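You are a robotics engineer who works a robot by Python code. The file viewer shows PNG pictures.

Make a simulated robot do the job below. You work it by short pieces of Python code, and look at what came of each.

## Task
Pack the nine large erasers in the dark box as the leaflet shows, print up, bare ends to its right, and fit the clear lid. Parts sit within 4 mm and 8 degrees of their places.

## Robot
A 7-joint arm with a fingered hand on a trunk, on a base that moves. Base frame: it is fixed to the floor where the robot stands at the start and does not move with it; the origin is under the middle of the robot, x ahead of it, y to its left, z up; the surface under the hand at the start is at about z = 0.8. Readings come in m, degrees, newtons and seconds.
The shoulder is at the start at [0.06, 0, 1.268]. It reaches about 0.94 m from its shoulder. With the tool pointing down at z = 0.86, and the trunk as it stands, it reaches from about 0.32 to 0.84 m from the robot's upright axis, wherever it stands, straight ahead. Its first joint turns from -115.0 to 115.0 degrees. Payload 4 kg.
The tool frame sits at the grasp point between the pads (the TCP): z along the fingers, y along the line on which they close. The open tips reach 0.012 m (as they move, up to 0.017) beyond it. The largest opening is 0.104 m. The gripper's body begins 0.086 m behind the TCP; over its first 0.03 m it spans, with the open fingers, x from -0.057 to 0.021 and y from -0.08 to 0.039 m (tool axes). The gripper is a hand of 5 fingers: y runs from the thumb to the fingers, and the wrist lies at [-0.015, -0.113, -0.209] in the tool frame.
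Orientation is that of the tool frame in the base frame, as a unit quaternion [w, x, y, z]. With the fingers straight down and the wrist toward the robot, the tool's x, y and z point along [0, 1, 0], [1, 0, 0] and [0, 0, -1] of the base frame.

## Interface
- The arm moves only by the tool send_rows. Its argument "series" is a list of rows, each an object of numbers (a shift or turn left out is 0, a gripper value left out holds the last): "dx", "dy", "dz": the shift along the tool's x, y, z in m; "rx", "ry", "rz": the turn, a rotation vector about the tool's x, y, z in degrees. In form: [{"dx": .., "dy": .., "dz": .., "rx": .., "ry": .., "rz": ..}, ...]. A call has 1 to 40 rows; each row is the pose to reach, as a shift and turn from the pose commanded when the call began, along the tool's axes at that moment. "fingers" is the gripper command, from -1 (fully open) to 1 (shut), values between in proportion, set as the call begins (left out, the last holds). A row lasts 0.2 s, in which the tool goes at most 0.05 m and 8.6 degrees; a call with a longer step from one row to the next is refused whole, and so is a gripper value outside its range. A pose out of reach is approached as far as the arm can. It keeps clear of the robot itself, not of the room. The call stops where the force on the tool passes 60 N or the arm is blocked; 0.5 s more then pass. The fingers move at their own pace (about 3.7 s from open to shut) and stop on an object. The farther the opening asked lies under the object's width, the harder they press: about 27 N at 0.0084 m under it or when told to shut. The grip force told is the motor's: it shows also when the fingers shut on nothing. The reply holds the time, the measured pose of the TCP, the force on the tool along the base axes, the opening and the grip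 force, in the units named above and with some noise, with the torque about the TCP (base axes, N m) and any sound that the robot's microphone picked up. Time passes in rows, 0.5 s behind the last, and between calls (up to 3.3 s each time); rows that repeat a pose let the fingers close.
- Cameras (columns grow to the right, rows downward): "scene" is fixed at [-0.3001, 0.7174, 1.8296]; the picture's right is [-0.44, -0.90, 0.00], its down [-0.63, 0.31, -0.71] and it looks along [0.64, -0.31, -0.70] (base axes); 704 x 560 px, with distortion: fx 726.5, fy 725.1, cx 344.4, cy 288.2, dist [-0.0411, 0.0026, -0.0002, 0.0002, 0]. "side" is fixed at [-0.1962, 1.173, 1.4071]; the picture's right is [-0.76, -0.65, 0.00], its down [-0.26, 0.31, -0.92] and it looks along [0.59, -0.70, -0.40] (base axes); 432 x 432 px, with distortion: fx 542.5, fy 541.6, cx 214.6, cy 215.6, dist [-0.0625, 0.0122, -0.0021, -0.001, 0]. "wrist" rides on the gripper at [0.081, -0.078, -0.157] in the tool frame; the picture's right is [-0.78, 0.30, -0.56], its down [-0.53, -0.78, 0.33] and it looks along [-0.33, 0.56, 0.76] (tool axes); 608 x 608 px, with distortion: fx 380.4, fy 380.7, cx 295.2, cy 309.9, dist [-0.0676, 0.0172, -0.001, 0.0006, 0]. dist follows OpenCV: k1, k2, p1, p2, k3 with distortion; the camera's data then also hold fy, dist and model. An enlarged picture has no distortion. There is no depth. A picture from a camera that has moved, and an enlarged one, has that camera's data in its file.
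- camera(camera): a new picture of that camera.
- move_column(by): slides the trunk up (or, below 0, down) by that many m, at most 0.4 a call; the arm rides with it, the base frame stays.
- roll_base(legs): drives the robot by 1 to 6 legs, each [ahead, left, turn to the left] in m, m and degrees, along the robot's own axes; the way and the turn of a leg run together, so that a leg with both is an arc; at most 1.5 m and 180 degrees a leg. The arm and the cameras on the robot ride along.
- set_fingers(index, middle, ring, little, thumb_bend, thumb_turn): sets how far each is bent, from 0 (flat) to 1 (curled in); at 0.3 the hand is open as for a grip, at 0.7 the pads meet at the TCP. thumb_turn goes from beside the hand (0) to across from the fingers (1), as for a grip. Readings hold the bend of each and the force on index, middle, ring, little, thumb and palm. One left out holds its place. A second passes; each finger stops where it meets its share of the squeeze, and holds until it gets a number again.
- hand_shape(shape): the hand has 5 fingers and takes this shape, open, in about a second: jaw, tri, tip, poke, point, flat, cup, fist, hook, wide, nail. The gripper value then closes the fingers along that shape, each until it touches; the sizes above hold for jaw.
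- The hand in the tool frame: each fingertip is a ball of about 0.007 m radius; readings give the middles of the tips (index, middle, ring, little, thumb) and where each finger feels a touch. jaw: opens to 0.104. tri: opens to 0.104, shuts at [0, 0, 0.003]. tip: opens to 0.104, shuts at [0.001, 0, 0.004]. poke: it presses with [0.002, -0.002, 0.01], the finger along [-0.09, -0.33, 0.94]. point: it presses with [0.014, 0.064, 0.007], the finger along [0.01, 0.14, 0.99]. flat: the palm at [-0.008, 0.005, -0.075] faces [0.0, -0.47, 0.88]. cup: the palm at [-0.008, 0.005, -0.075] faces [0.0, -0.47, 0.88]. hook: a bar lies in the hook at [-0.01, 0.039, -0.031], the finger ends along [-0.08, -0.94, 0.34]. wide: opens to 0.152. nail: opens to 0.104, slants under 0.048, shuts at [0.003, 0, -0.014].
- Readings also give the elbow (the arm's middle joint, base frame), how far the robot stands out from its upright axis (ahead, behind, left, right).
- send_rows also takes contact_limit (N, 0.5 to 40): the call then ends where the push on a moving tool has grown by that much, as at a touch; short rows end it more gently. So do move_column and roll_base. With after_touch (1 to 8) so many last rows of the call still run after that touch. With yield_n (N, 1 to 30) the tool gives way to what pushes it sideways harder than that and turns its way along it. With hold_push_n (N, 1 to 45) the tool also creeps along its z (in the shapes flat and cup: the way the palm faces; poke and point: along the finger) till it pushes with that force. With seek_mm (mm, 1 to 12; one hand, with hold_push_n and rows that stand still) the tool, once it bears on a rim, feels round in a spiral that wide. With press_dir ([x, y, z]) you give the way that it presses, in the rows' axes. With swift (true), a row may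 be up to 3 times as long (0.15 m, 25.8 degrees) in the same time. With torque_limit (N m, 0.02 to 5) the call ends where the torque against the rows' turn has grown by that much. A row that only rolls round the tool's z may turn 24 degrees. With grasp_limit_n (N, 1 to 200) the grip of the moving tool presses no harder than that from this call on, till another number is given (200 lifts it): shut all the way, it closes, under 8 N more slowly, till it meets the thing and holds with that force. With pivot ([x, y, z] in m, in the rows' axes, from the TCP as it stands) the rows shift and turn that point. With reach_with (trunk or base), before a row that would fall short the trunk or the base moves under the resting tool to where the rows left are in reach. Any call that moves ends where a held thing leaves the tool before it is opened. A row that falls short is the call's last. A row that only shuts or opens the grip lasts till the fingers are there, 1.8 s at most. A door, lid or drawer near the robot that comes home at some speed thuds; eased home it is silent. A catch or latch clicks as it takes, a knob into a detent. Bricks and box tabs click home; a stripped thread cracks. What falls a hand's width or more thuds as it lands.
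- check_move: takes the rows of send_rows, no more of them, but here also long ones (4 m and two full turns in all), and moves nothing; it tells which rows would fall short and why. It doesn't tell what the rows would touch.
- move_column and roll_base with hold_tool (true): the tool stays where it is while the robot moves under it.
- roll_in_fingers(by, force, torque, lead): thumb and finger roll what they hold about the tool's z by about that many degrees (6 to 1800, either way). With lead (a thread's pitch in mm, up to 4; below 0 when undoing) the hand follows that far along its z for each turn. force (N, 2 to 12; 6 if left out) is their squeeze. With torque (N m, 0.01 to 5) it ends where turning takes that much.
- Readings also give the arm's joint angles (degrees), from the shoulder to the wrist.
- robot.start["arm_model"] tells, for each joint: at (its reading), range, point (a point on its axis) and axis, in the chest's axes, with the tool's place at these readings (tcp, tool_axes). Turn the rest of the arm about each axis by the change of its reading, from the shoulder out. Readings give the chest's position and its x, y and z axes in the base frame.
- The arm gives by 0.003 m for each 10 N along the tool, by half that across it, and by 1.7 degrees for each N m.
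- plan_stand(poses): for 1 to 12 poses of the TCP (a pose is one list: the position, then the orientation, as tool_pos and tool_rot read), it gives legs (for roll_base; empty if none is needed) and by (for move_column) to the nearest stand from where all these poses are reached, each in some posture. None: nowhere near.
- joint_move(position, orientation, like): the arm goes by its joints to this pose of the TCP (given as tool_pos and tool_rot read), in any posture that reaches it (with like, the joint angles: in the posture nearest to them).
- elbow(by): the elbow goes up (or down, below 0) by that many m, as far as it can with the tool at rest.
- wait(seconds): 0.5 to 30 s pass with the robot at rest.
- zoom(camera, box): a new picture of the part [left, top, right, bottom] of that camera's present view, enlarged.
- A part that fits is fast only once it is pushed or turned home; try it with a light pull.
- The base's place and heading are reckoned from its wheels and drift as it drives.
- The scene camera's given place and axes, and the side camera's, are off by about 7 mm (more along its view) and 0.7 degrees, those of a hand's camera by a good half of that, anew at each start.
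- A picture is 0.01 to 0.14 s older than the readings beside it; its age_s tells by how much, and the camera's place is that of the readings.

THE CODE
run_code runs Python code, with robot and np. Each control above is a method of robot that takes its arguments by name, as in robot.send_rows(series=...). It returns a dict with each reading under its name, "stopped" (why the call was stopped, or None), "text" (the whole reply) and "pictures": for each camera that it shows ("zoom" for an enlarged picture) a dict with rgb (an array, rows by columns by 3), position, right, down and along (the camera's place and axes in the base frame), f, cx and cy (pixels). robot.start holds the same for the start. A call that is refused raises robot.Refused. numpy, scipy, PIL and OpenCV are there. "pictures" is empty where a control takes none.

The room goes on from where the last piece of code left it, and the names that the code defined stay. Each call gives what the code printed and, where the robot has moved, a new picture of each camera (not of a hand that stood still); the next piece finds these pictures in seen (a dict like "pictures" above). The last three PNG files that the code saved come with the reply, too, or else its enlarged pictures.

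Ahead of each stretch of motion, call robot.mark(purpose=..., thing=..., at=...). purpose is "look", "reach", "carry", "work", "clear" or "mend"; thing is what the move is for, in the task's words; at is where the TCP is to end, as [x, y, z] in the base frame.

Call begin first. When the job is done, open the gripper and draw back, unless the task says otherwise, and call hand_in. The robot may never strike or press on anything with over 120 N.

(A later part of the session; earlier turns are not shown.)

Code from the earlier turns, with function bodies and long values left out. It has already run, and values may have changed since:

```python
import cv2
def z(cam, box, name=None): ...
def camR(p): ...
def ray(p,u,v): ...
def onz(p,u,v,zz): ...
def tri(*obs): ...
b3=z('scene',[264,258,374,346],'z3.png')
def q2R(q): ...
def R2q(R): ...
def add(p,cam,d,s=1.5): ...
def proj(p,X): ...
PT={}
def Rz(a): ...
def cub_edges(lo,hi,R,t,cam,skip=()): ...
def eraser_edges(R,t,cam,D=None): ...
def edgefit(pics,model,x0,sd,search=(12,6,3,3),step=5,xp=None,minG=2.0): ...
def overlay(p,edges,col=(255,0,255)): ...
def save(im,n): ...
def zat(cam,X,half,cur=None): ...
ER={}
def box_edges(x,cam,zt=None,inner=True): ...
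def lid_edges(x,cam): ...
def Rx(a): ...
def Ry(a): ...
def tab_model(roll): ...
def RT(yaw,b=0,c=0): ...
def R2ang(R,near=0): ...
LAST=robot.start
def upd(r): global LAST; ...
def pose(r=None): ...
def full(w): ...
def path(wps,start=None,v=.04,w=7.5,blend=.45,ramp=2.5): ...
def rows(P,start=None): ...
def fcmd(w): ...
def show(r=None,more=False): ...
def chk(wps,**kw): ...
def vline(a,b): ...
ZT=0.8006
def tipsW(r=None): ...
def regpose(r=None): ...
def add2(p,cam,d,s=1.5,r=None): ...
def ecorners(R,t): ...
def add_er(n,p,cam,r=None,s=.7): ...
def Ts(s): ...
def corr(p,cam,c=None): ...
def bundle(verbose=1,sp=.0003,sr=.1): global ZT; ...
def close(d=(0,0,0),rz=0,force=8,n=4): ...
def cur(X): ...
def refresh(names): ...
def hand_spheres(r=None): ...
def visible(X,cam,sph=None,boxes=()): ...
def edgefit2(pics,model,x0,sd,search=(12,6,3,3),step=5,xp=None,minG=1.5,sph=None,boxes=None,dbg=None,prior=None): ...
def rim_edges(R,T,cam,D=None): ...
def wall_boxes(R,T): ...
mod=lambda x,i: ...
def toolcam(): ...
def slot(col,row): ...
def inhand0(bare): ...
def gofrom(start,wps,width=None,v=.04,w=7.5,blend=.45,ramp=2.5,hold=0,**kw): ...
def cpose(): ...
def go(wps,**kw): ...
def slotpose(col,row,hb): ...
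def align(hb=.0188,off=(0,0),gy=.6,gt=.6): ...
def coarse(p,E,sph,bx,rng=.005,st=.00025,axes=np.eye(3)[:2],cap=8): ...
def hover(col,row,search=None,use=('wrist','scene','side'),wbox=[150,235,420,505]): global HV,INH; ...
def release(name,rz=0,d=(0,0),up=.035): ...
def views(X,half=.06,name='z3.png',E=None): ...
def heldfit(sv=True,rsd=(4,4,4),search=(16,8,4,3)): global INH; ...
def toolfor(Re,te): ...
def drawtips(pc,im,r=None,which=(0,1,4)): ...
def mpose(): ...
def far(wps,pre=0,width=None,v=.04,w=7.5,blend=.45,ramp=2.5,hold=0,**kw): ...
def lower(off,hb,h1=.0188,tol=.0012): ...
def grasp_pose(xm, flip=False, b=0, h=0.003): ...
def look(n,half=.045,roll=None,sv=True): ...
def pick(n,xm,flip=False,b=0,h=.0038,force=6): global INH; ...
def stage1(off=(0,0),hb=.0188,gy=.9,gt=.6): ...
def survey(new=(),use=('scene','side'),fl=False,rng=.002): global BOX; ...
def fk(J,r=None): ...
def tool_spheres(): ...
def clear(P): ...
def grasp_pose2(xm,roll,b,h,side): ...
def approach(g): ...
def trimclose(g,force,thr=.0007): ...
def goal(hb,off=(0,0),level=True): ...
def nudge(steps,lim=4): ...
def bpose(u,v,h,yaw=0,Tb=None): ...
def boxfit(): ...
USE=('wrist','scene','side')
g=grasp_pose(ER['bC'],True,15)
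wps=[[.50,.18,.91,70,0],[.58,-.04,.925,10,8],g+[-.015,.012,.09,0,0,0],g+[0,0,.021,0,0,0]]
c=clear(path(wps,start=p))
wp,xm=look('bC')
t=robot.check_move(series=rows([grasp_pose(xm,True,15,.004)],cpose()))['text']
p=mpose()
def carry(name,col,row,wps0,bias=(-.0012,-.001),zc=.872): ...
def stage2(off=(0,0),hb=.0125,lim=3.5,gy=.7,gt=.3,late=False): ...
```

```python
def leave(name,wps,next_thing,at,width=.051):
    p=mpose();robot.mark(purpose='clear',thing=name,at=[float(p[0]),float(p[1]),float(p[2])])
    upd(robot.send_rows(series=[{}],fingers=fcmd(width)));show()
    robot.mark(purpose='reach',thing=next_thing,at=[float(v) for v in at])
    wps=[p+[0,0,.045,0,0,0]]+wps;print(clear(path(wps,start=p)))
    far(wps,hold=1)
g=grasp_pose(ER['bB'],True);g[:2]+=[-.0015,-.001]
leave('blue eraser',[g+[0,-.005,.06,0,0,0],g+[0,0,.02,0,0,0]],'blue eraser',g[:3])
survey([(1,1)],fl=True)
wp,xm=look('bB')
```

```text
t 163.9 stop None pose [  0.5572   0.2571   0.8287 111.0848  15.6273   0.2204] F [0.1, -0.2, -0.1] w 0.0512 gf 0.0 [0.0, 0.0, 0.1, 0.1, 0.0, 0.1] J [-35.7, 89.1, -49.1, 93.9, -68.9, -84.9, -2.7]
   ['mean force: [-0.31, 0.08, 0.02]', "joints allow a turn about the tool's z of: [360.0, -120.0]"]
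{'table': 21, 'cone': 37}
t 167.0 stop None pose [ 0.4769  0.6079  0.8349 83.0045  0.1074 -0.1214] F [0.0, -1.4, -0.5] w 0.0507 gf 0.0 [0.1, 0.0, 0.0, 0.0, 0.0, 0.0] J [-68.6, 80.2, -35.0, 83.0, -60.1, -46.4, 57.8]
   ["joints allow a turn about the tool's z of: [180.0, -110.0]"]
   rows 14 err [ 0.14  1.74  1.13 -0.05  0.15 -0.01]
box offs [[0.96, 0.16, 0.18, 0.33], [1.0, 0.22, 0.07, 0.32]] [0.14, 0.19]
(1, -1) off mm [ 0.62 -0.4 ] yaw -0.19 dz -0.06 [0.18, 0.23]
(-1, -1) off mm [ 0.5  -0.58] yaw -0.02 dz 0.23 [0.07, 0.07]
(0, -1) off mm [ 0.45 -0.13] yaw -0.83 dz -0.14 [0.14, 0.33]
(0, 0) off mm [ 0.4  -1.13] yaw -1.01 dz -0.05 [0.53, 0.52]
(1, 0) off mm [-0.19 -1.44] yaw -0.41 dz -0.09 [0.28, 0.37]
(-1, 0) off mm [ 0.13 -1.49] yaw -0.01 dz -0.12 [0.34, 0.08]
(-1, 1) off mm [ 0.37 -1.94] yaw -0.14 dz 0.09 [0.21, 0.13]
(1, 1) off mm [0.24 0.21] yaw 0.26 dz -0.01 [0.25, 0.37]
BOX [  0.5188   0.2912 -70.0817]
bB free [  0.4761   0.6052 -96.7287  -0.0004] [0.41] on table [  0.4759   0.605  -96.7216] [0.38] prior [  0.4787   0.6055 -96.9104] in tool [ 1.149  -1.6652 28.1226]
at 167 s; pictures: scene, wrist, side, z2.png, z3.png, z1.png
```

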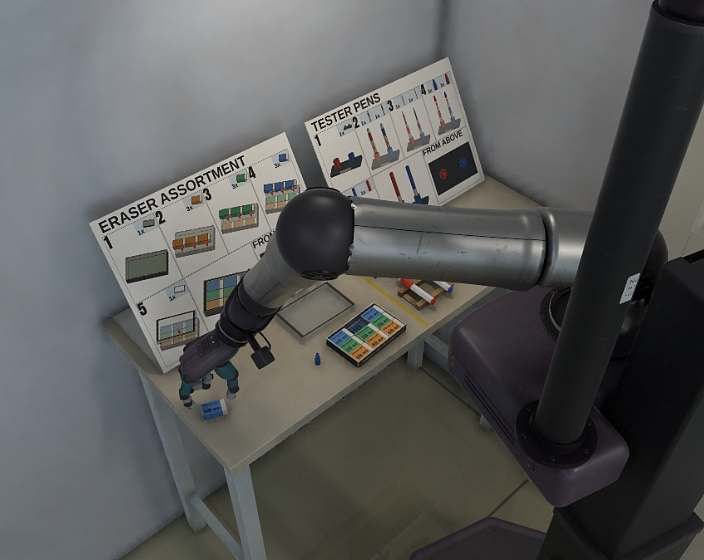

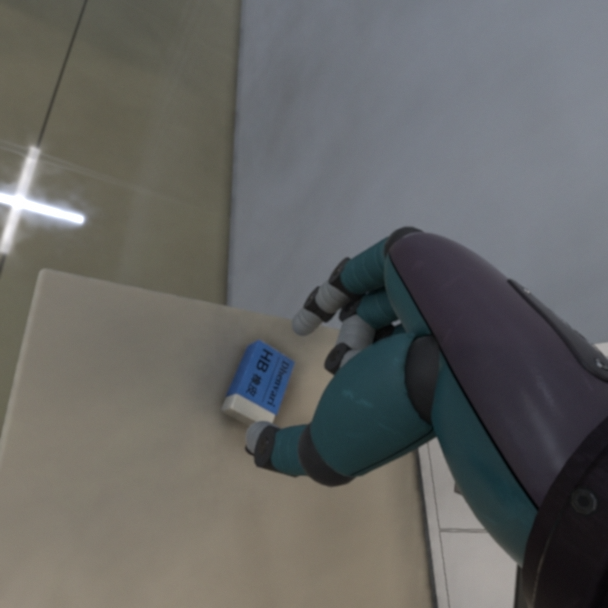

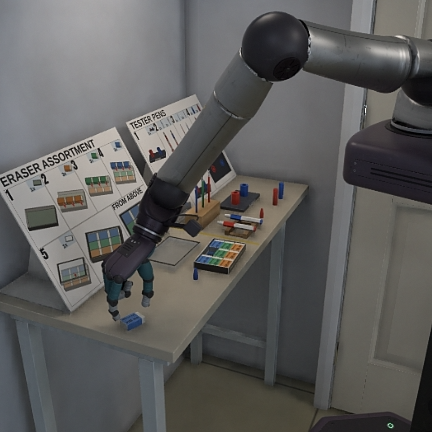

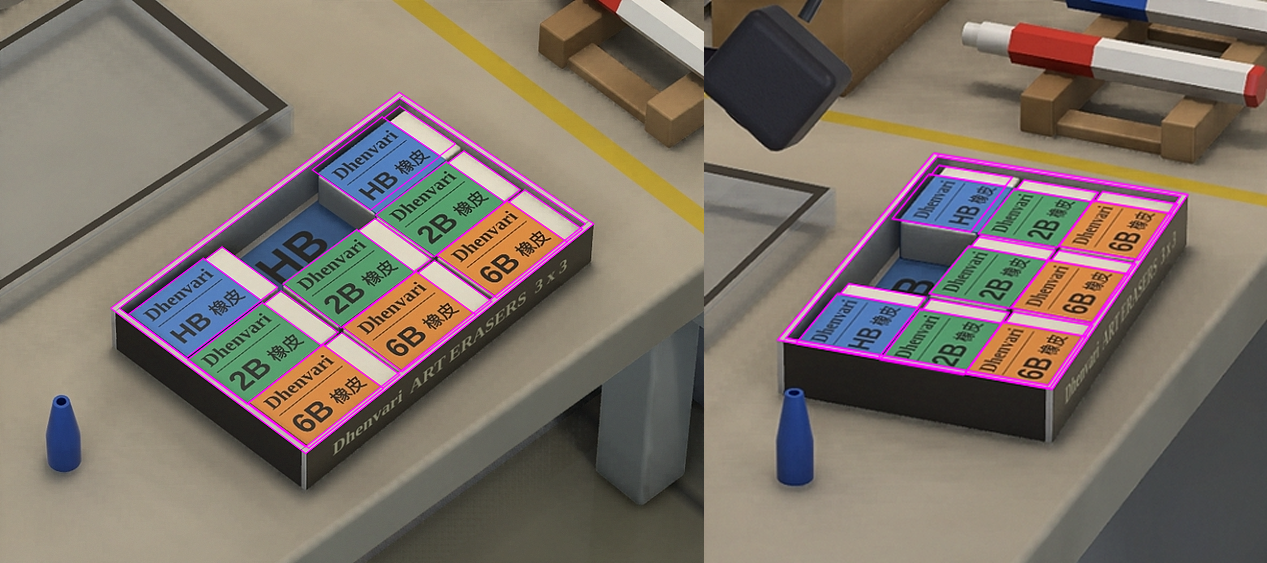

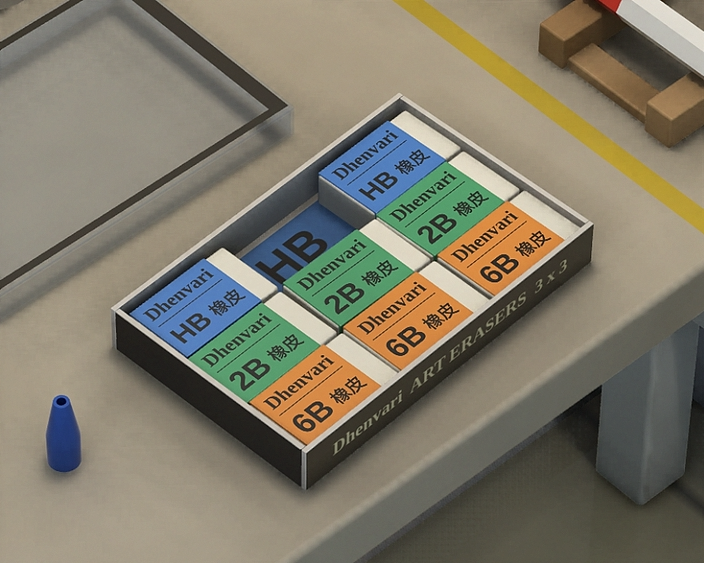

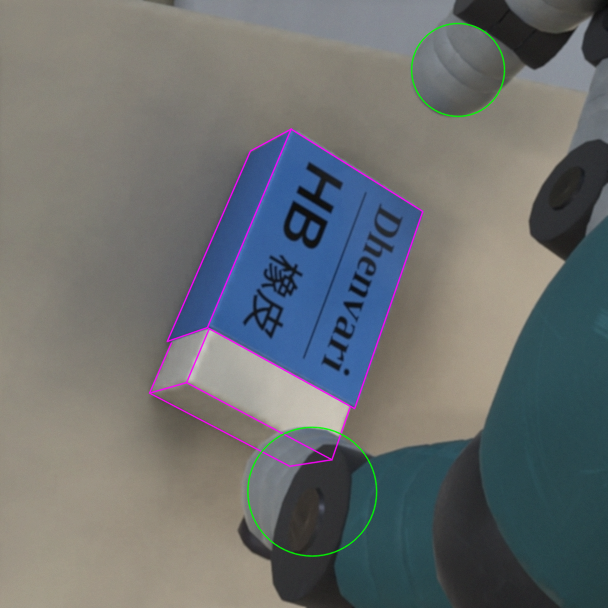

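```python
pick('bB',xm,flip=True,h=.0043)
p=mpose()
x=carry('blue eraser',0,1,[p+[0,-.003,.055,1,0,0]],bias=(-.0018,-.0018),zc=.868)
```

```text
t 168.4 stop None pose [ 0.4742  0.6052  0.8141 83.0045  0.1074 -0.1214] F [0.5, 0.0, 0.1] w 0.0507 gf 0.1 [0.0, 0.1, 0.1, 0.0, 0.1, 0.1] J [-68.0, 82.8, -33.8, 81.4, -57.9, -45.9, 55.8]
   ["joints allow a turn about the tool's z of: [170.0, -100.0]"]
bB free [  0.4769   0.6057 -96.7192  -0.0009] [0.24] on table [  0.4764   0.6053 -96.6992] [0.44] prior [  0.476    0.6051 -96.7252] in tool [-1.2796 -0.2307  6.1366]
trim [-0.8893  0.763  -1.5656]
t 169.3 stop None pose [ 0.4771  0.6063  0.8157 83.0045  0.1074 -0.1214] F [-0.2, -0.1, 0.6] w 0.0371 gf 5.9 [4.9, 0.1, 0.0, 0.0, 4.9, 0.1] J [-67.8, 82.8, -33.9, 81.2, -58.3, -45.8, 56.1]
   ['touch: [[0.0001, 0.02, 0.0033], -, -, -, [0.0003, -0.0221, 0.0036]]', "joints allow a turn about the tool's z of: [170.0, -100.0]"]
[[  0.5  23.9   3.6]
 [ -9.1  -3.7 -49.1]
 [  0.4 -27.8   3.2]]
{'table': 27, 'cone': 31}
t 172.3 stop None pose [  0.5419   0.3013   0.8404 110.0357   0.3584  -0.053 ] F [-0.9, -0.5, 0.8] w 0.0351 gf 6.0 [5.7, 0.0, 0.0, 0.0, 5.8, 0.1] J [-39.0, 86.0, -47.6, 87.5, -81.8, -82.5, 18.9]
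   ['mean force: [0.08, -0.02, -0.19]', 'touch: [[-0.0003, 0.019, 0.0039], -, -, -, [-0.0005, -0.0234, 0.0034]]', "joints allow a turn about the tool's z of: [300.0, -250.0]"]
   rows 14 err [ 0.74  1.7  -0.13  0.2   0.31 -0.07]
OFF SLOT mm [0.19 0.34] bottom over rim 7.53 rot [ 0.32  0.48 -0.38] res [0.43, 0.25, 0.34] wrist only [-0.04  0.44]
   cam offs [[0.03, -0.56, -0.76, 0.05], [-0.07, 0.06, 0.22, -0.01], [0.33, -0.13, 0.02, -0.0]] in hand [-1.3  -2.23  7.34] tool [0.5424 0.3014 0.8393] [110.19   0.26  -0.09]
at 172 s; pictures: scene, wrist, side, z1.png, z2.png
```

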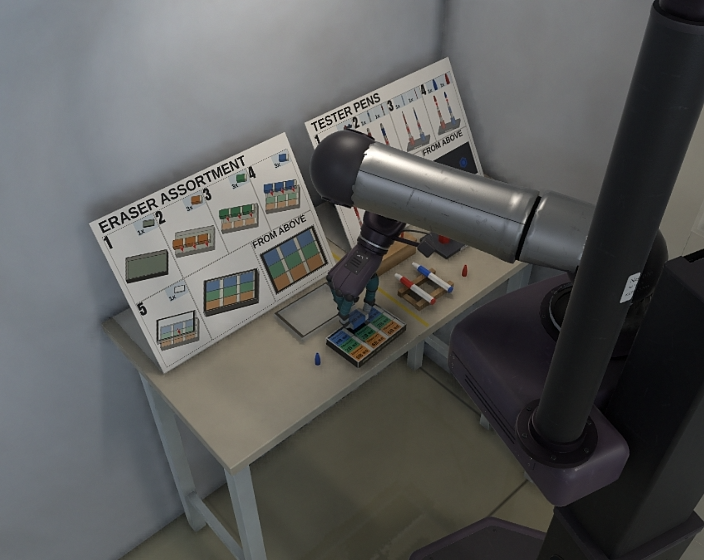

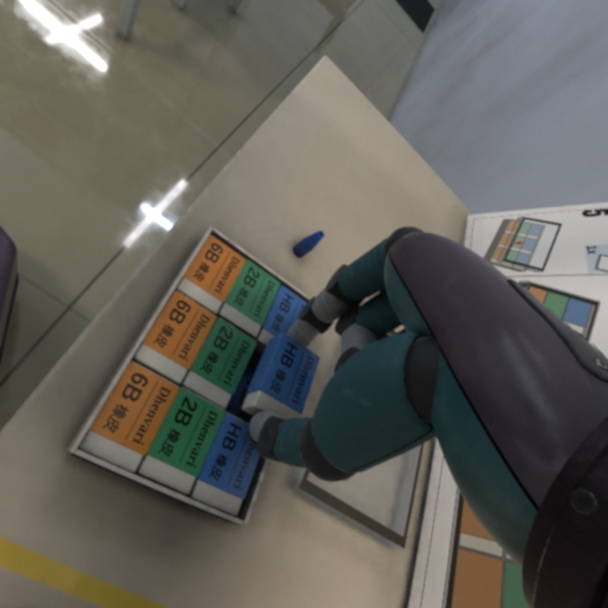

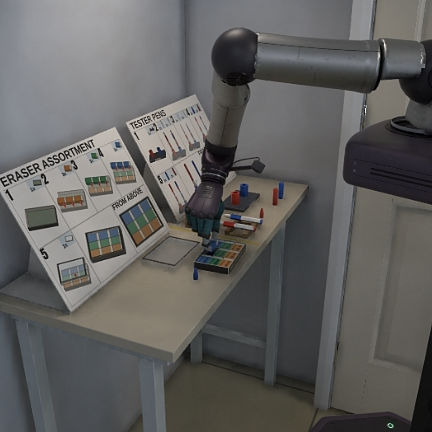

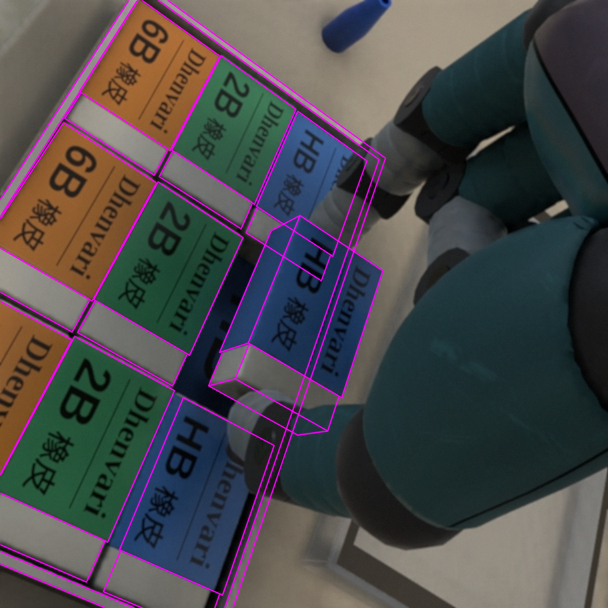

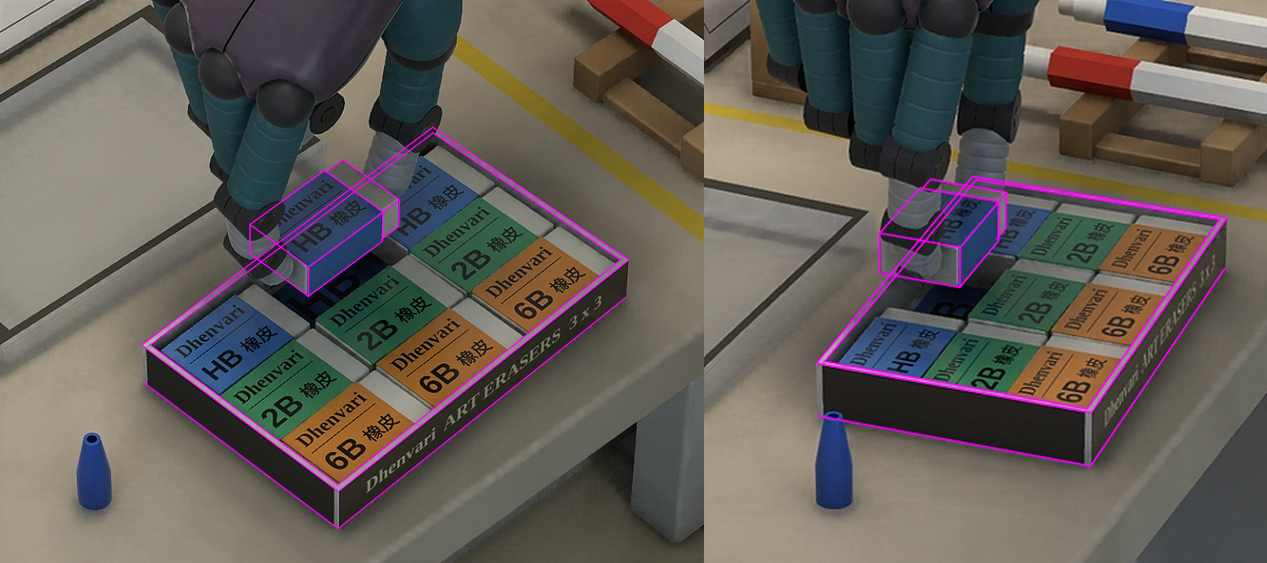

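```python
stage1((.0003,-.0008),.017)
assert abs(HV['off'][0]-.0003)<.0012 and -.0022<HV['off'][1]<.0003 and LAST['stopped'] is None
x=stage2((.0003,-.0006),.0131,gy=.5)
```

```text
t 173.3 stop None pose [  0.5403   0.2991   0.8322 110.5073   0.0924   0.1332] F [-0.4, 0.4, -0.3] w 0.0351 gf 5.8 [5.9, 0.1, 0.0, 0.0, 5.9, 0.1] J [-38.8, 87.0, -47.3, 86.6, -81.9, -82.0, 18.8]
   ['touch: [[-0.0003, 0.0189, 0.0033], -, -, -, [0.0007, -0.0235, 0.0032]]', "joints allow a turn about the tool's z of: [300.0, -250.0]"]
OFF SLOT mm [ 1.   -1.05] bottom over rim -0.47 rot [-0.04 -0.   -0.08] res [0.44, 0.27, 0.36] wrist only [ 0.87 -1.12]
   cam offs [[-0.0, -0.79, -0.43, 0.14], [-0.09, 0.09, 0.22, -0.0], [0.01, 0.05, 0.07, -0.01]] in hand [-1.33 -2.2   7.44] tool [0.5414 0.2999 0.8317] [110.61  -0.05   0.29]
t 174.5 stop None pose [  0.5411   0.3001   0.8294 110.5073   0.0924   0.1332] F [0.4, -1.2, -0.2] w 0.0351 gf 5.7 [6.7, 0.1, 0.0, 0.0, 5.7, 0.0] J [-38.7, 87.4, -47.1, 86.2, -81.7, -81.8, 18.8]
   ['touch: [[-0.0001, 0.0197, 0.006], -, -, -, [0.0004, -0.0229, 0.0026]]', "joints allow a turn about the tool's z of: [300.0, -250.0]"]
OFF SLOT mm [ 0.43 -0.91] bottom over rim -3.96 rot [0.19 0.04 0.09] res [0.47, 0.27, 0.36] wrist only [ 0.19 -0.85]
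   cam offs [[-0.71, -1.97, -1.11, 0.03], [-0.08, 0.07, 0.22, -0.01], [0.01, 0.04, 0.06, -0.02]] in hand [-1.4  -2.21  7.43] tool [0.5405 0.2993 0.8275] [110.6    0.03   0.23]
at 175 s; pictures: scene, wrist, side, z1.png, z2.png
```

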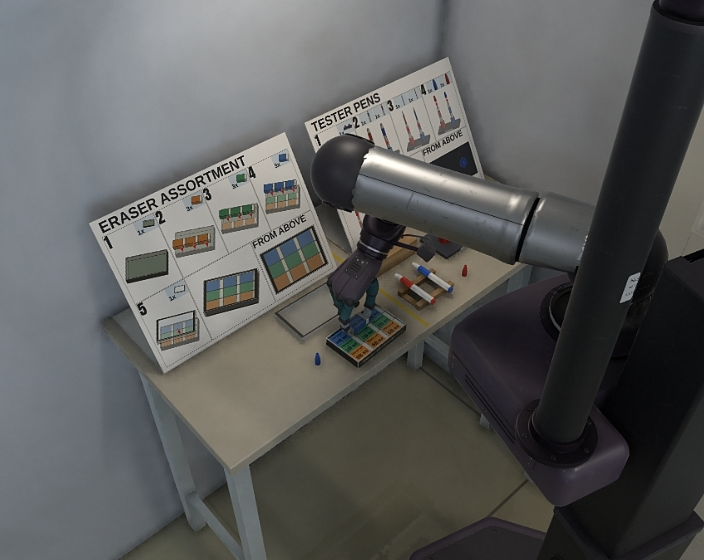

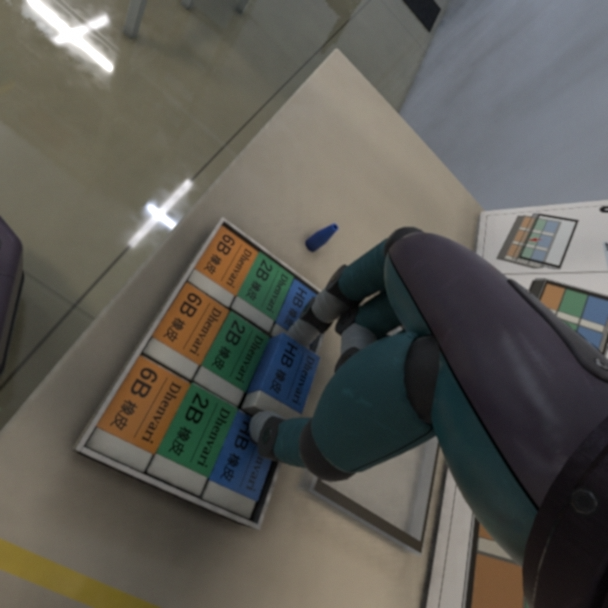

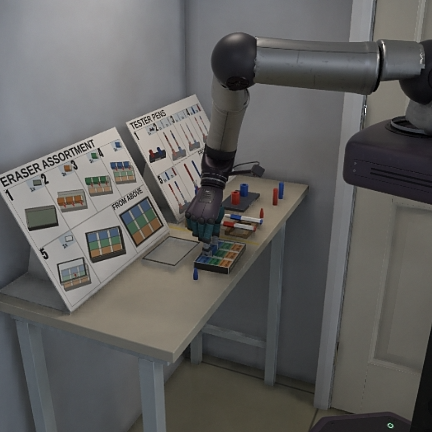

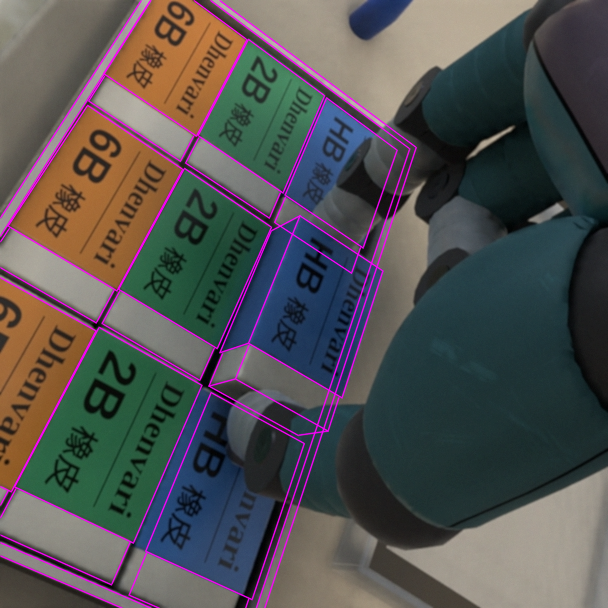

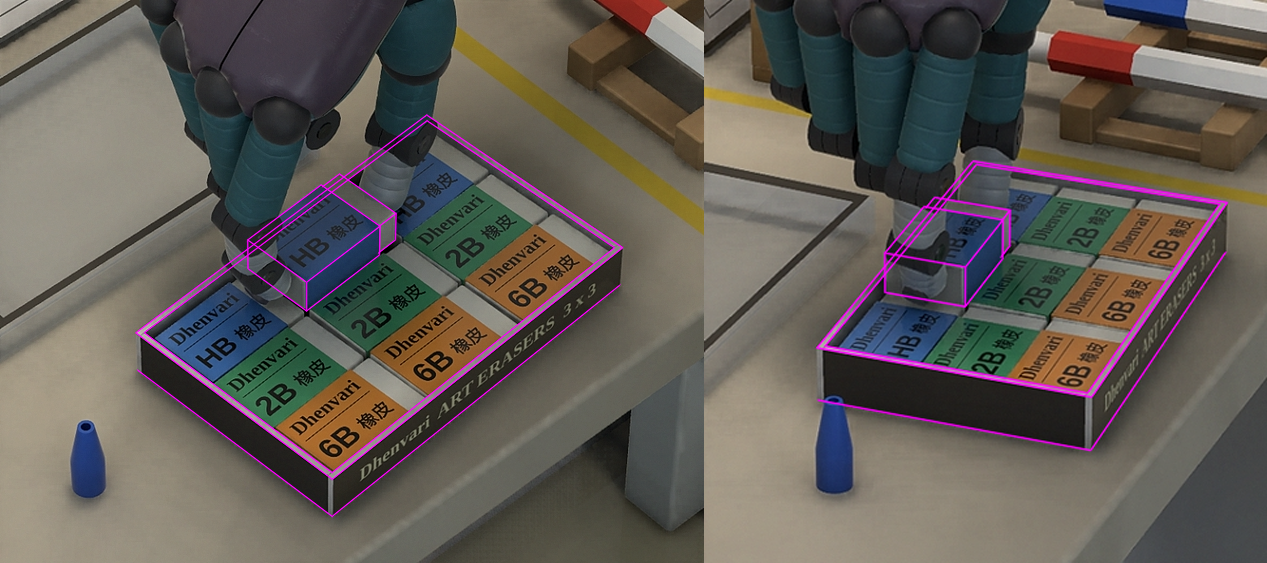

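```python
release('blue eraser',up=.045)
survey([(0,1)],fl=True)
c=cur(np.mean([PT[k] for k in ['lFL','lBL','lBR','lFR']],0))
la=zat('scene',c,.06);lb=zat('side',c,.075)
save(np.hstack([overlay(la,[]),cv2.resize(overlay(lb,[]),(563,563),interpolation=cv2.INTER_CUBIC)]),'z1.png')
```

```text
t 177.1 stop None pose [  0.5415   0.3001   0.8733 110.5073   0.0924   0.1332] F [0.1, -0.1, -0.3] w 0.0501 gf 0.1 [0.0, 0.0, 0.0, 0.0, 0.0, 0.0] J [-40.6, 82.4, -50.3, 90.3, -84.1, -84.8, 19.8]
   ["joints allow a turn about the tool's z of: [300.0, -250.0]"]
box offs [[-0.12, -0.02, 0.21, 0.01], [-0.07, 0.07, 0.07, 0.01]] [0.23, 0.24]
(1, -1) off mm [ 0.64 -0.31] yaw -0.17 dz -0.04 [0.15, 0.27]
(-1, -1) off mm [ 0.49 -0.52] yaw 0.02 dz 0.28 [0.14, 0.1]
(0, -1) off mm [ 0.47 -0.08] yaw -0.78 dz -0.11 [0.13, 0.33]
(0, 0) off mm [ 0.41 -1.14] yaw -0.97 dz -0.01 [0.53, 0.42]
(1, 0) off mm [-0.19 -1.42] yaw -0.24 dz -0.05 [0.21, 0.29]
(-1, 0) off mm [ 0.14 -1.43] yaw 0.03 dz -0.09 [0.32, 0.08]
(-1, 1) off mm [ 0.28 -1.92] yaw -0.11 dz 0.12 [0.21, 0.23]
(1, 1) off mm [0.65 0.28] yaw 0.32 dz -0.04 [0.32, 0.34]
(0, 1) off mm [ 1.44 -1.01] yaw -0.23 dz -0.01 [0.2, 0.25]
BOX [  0.5186   0.2912 -70.0698]
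at 177 s; pictures: scene, wrist, side, z2.png, z3.png, z1.png
```

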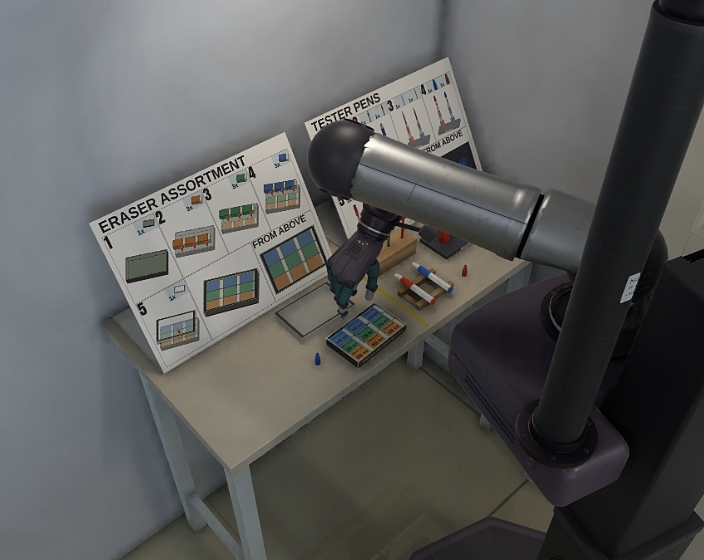

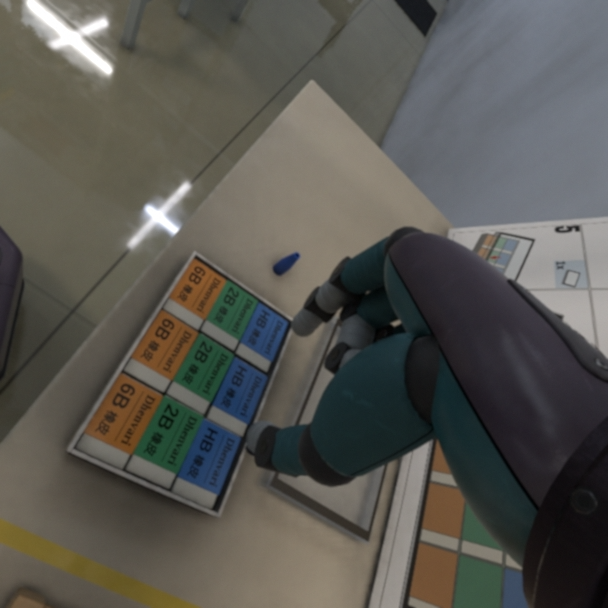

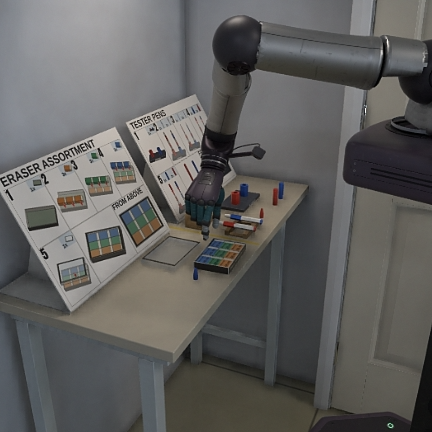

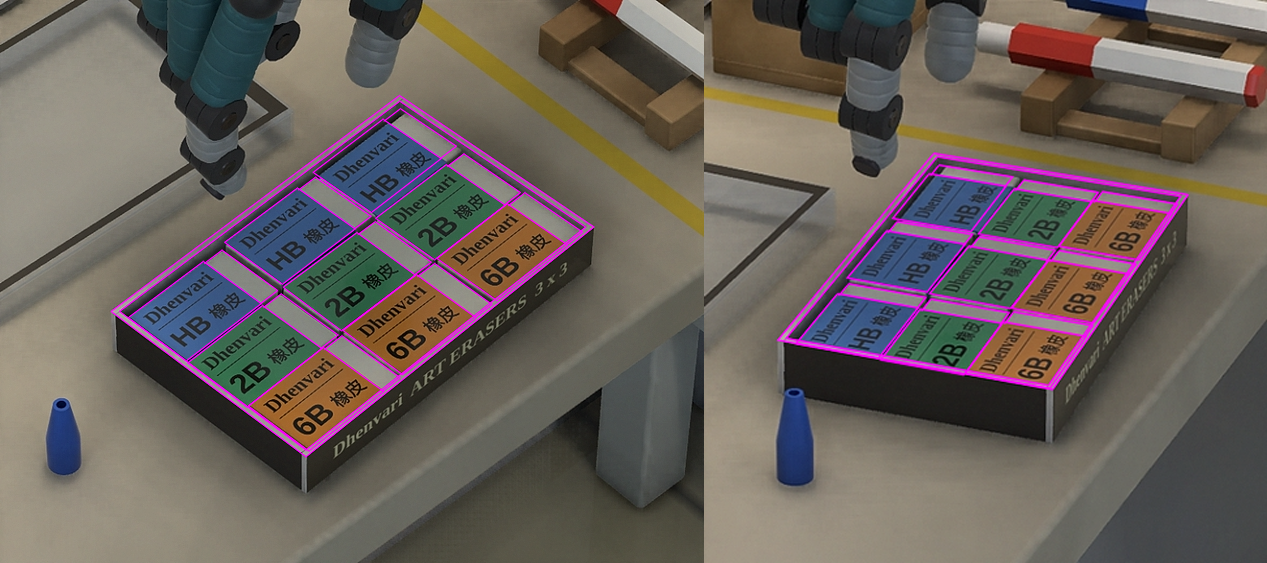

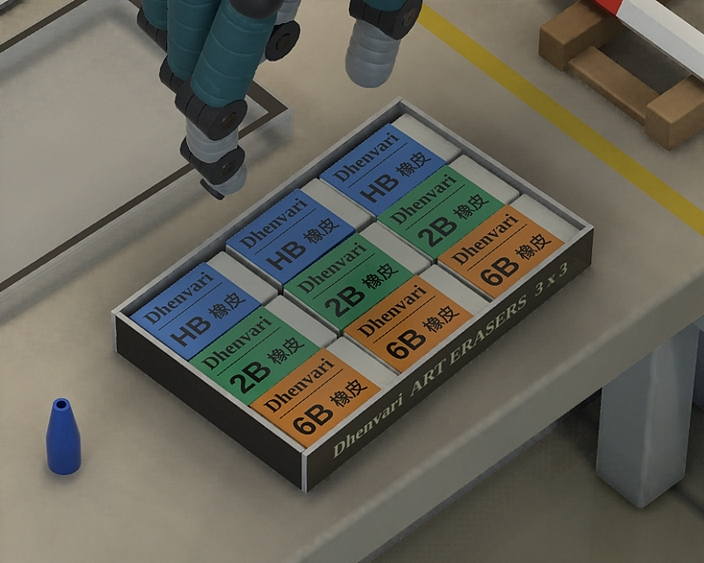

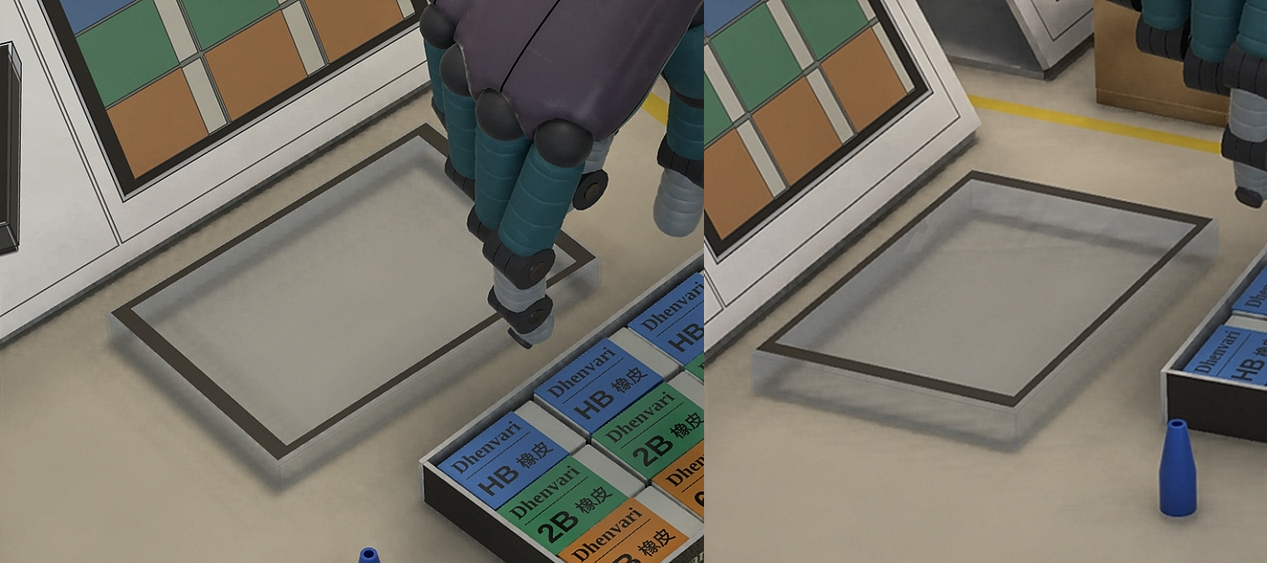

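```python
LD=dict(L=.1342,W=.0863,tl=.0059,tw=.0029)
def lid_E(R,T,D=None):
    D=D or LD;L,W,tl,tw=[D[k] for k in ('L','W','tl','tw')];E=[]
    for sg,(l,w) in ((1,(L/2,W/2)),(-1,(L/2-tl,W/2-tw))):
        for a,b,v,k in cub_edges([-l,-w,-.01],[l,w,0],R,T,np.zeros(3)):
            if k[0]!=2 and k[4]==1: E.append((a,b,True,1.,sg*R[:,k[1]]*(1 if k[2] else -1)))
    return E
pcs=[corr(b3,'scene'),corr(lb,'side')]
x,s,m=edgefit2(pcs,lambda x,i:lid_E(Rz(x[3]),x[:3],dict(zip(('L','W','tl','tw'),x[4:]))),[*c,-74.2,.1342,.0863,.0059,.0029],[.003,.003,.002,1,.001,.001,.001,.001],search=(6,3,2))
print(x,m,'lid height',x[2]-ZT);LID=x[:4].copy();LD=dict(zip(('L','W','tl','tw'),x[4:]))
yaw=LID[3]+180;R=RT(yaw);g=np.array([*(LID[:3]+R@[.004,0,0]),yaw,0,0]);g[:2]+=[-.0005,-.001];g[2]=.832
robot.mark(purpose='reach',thing='clear lid',at=[float(g[0]),float(g[1]),0.803])
r=upd(robot.hand_shape(shape='wide'));print(r['fingertips'],r['gripper_width'])
far([g+[-.012,-.004,.025,0,0,0],g],v=.025,hold=1,fingers=1-2*.146/.152)
print(LAST['fingertips'],LAST['gripper_width'])
views(LID[:3]+[0,0,.02],.09)
```

```text
[  0.6187   0.3532   0.8143 -74.1777   0.1339   0.0861   0.0059   0.0029] [0.1, 0.19] lid height 0.01313967439097663
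[[0.0056, 0.08, -0.0135], [-0.0108, 0.0783, -0.0089], [-0.0272, 0.0734, -0.0108], [-0.0456, 0.0683, -0.0276], [0.0002, -0.0827, -0.0145]] 0.1502
t 179.9 stop None pose [  0.6143   0.351    0.8319 105.6288  -0.1958  -0.2581] F [-0.8, -0.2, -0.7] w 0.1458 gf 0.0 [0.0, 0.1, 0.0, 0.1, 0.0, 0.1] J [-36.1, 89.4, -47.1, 69.7, -81.4, -79.0, 35.9]
   ["joints allow a turn about the tool's z of: [270.0, -260.0]"]
   rows 8 err [-0.25 -0.89 -0.6  -0.17 -0.29 -0.15]
[[0.0055, 0.0802, -0.0119], [-0.0111, 0.0796, -0.0109], [-0.0276, 0.0806, -0.0142], [-0.0445, 0.0762, -0.0357], [-0.0003, -0.0813, -0.0121]] 0.1458
at 180 s; pictures: scene, wrist, side, z3.png
```

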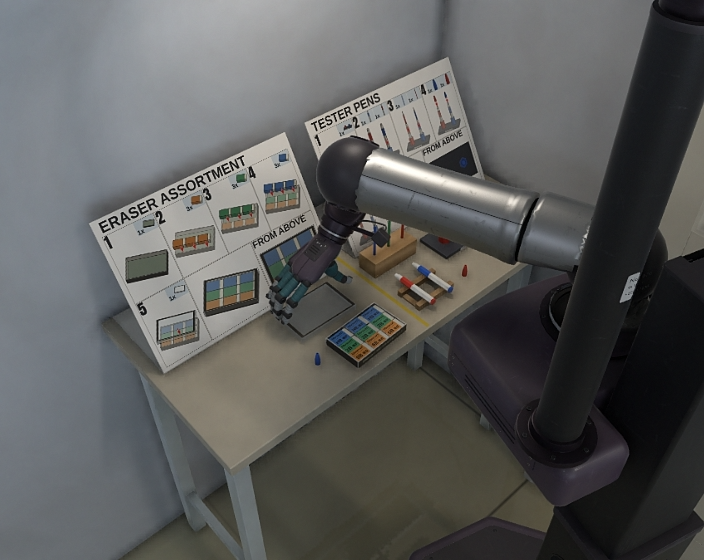

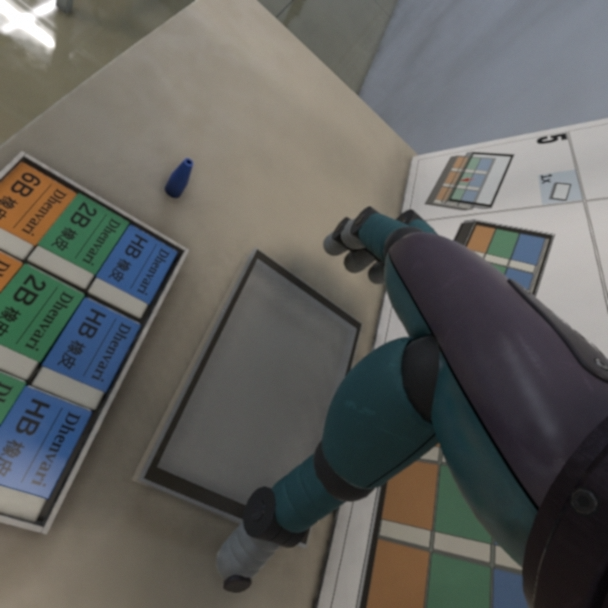

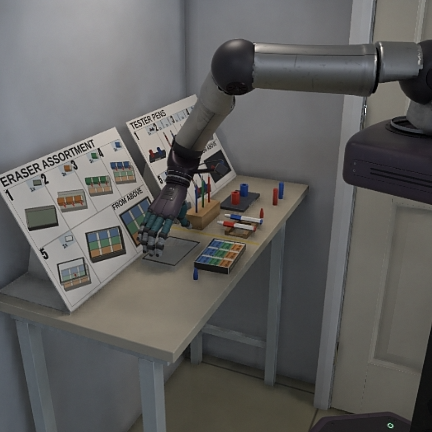

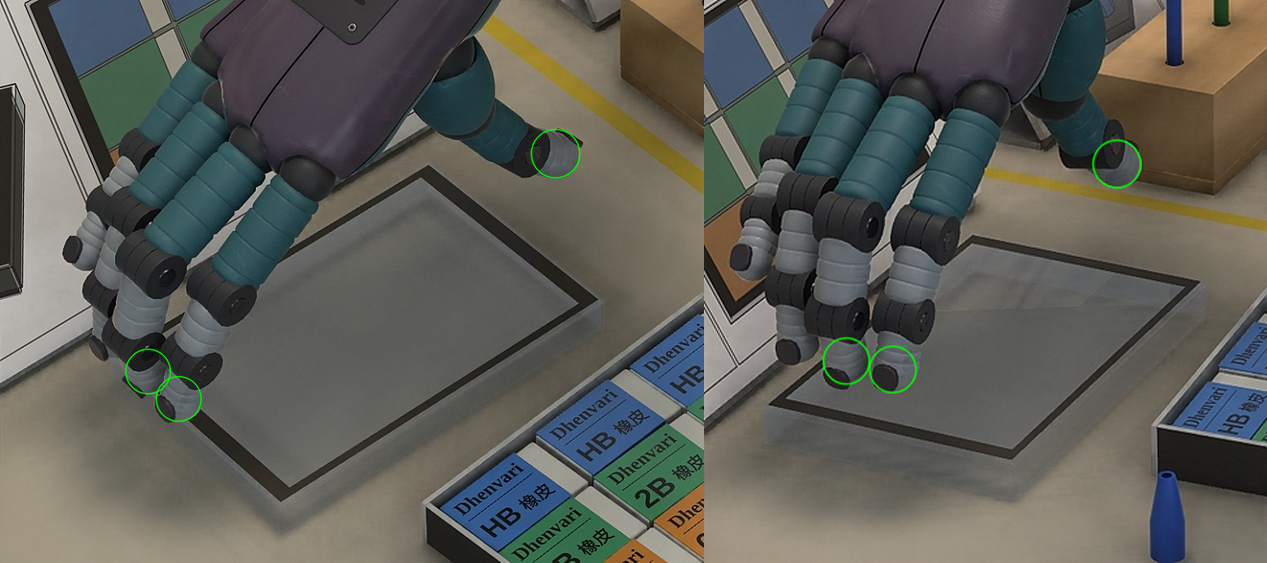

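```python
yaw=LID[3]+90;n=Rz(yaw)[:,0];p=mpose()
g=np.array([*(LID[:3]-n*.022),yaw,0,0]);g[2]=.852
far([[*(LID[:2]-n[:2]*.02),.848,85],g],fingers=1-2*.1/.152)
r=upd(robot.hand_shape(shape='tip'));print(r['fingertips'])
g=np.array([*(LID[:3]-n*.005),yaw,0,0]);g[2]=.832
far([g],v=.012,ramp=1.5,hold=2,width=.096)
print(LAST['fingertips'])
def lidlook():
    pw=corr(zat('wrist',LID[:3],.1),'wrist');sph=hand_spheres()
    o,_=coarse(pw,lid_E(Rz(LID[3]),LID[:3]),sph,(),rng=.006)
    x,s,m=edgefit2([pw],lambda x,i:lid_E(Rz(x[3]),x[:3]),LID+[*o,0],[.003,.003,.002,1],search=(6,3,2),sph=sph)
    P,R=toolcam();T=P+np.array(LAST['fingertips'])[[0,4]]@R.T
    print('lid by wrist',x,m,'tips in lid frame mm',np.round((T-x[:3])@Rz(x[3])*1000,1).tolist(),'tool ang',R2ang(R))
    save(drawtips(pw,overlay(pw,[e[:4] for e in lid_E(Rz(x[3]),x[:3])])),'z1.png');return x
xl=lidlook()
views(LID[:3]+[0.02,0,.01],.06)
```

```text
t 183.4 stop None pose [ 0.5967  0.347   0.8526 15.6871  0.2519 -0.0471] F [-0.3, 0.3, 0.8] w 0.0963 gf 0.1 [0.0, 0.1, 0.0, 0.1, 0.0, 0.0] J [-53.0, 75.1, -35.9, 103.8, -25.5, -31.8, 62.9]
   ["joints allow a turn about the tool's z of: [190.0, -350.0]"]
   rows 15 err [-1.32 -0.87 -0.48 -0.01  0.21  0.01]
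[[0.0006, 0.0587, 0.0026], [-0.0089, -0.0026, -0.046], [-0.0255, -0.0076, -0.0502], [-0.0368, -0.009, -0.0572], [0.0, -0.0588, 0.0017]]
t 185.7 stop None pose [ 0.6129  0.3528  0.8329 15.9397 -0.2071 -0.2746] F [0.3, -0.3, 0.0] w 0.0945 gf 0.1 [0.0, 0.0, 0.0, 0.1, 0.0, 0.1] J [-50.9, 78.0, -34.7, 98.7, -25.3, -30.5, 63.1]
   ['mean force: [0.1, -0.14, -0.02]', "joints allow a turn about the tool's z of: [180.0, -350.0]"]
   rows 6 err [-1.1   0.98  0.4   0.1  -0.21 -0.26]
[[0.0003, 0.0551, 0.002], [-0.0083, -0.0034, -0.0475], [-0.0249, -0.0069, -0.0549], [-0.0358, -0.0075, -0.0617], [0.0004, -0.0558, 0.003]]
lid by wrist [  0.6171   0.3533   0.8137 -74.1899] [0.18] tips in lid frame mm [[-1.1, 50.8, 16.4], [-1.1, -60.1, 14.9]] tool ang [15.8954 -0.2074 -0.2424]
at 186 s; pictures: scene, wrist, side, z1.png, z3.png
```

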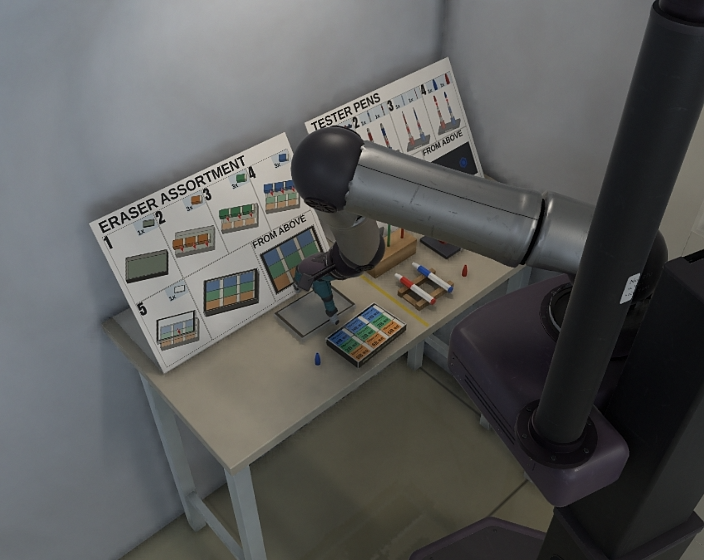

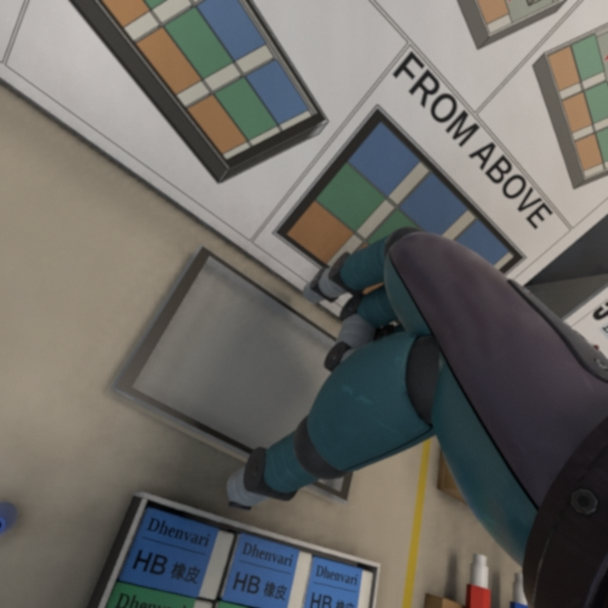

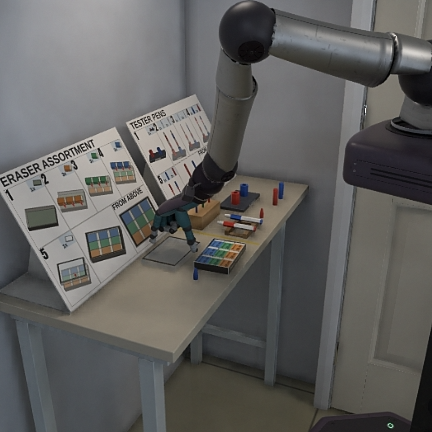

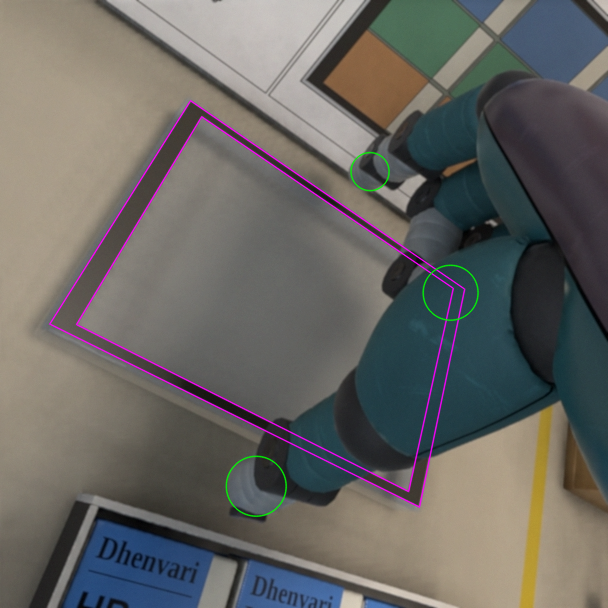

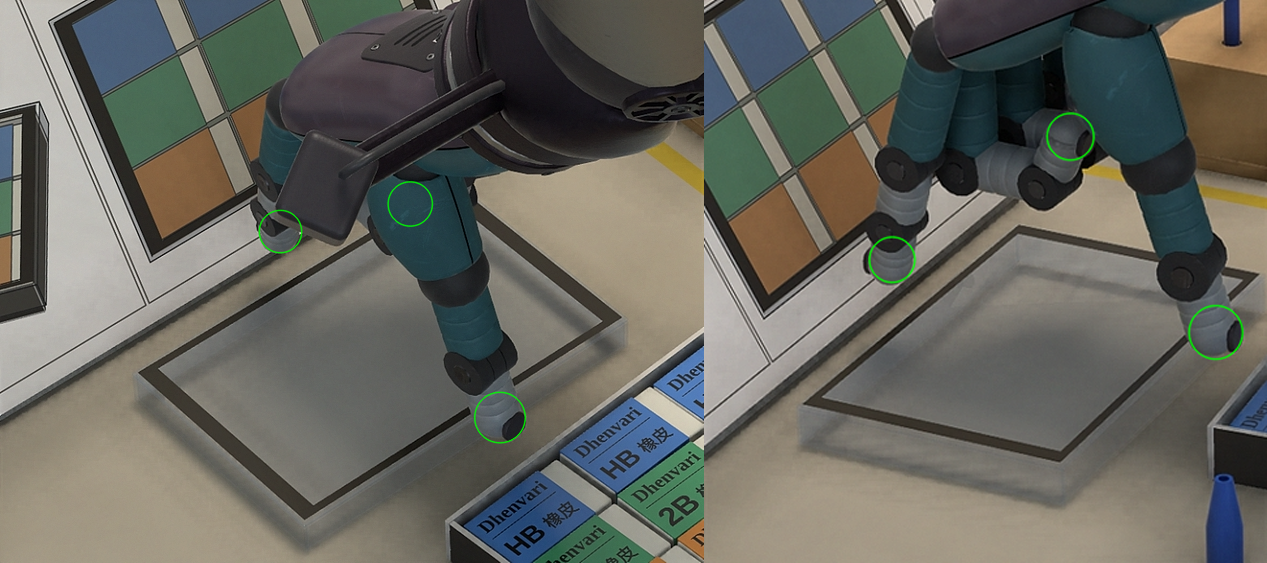

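```python
def lnudge(steps,yaw,lim=4,**kw):
    s=cpose();P=[s+[*(Rz(yaw)@np.array(d[:3])/1000),*(list(d[3:])+[0,0,0])[:3]] for d in steps]
    upd(robot.send_rows(series=rows(P,s),contact_limit=lim,**kw));show()
lnudge([(.6,1.2,-2.5),(.9,1.7,-7,0,.15,.15),(.9,1.7,-12,0,.15,.15),(.9,1.6,-16.5,0,.15,.15),(.9,1.5,-19.3,0,.15,.15)],LID[3],lim=3.5)
xl=lidlook();print(LAST.get('touch'))
views(LID[:3]+[0.02,0,.01],.06)
```

```text
t 187.2 stop None pose [ 0.6165  0.3537  0.8127 15.9401 -0.2762 -0.3661] F [0.1, 0.7, -0.4] w 0.0945 gf 0.1 [0.1, 0.1, 0.1, 0.0, 0.0, 0.0] J [-50.8, 81.4, -34.9, 96.1, -23.9, -30.9, 63.6]
   ["joints allow a turn about the tool's z of: [170.0, -230.0]"]
lid by wrist [  0.618    0.3539   0.8142 -74.124 ] [0.18] tips in lid frame mm [[0.1, 53.7, -2.0], [0.1, -57.2, -3.4]] tool ang [15.942  -0.2153 -0.2491]
None
at 187 s; pictures: scene, wrist, side, z1.png, z3.png
```

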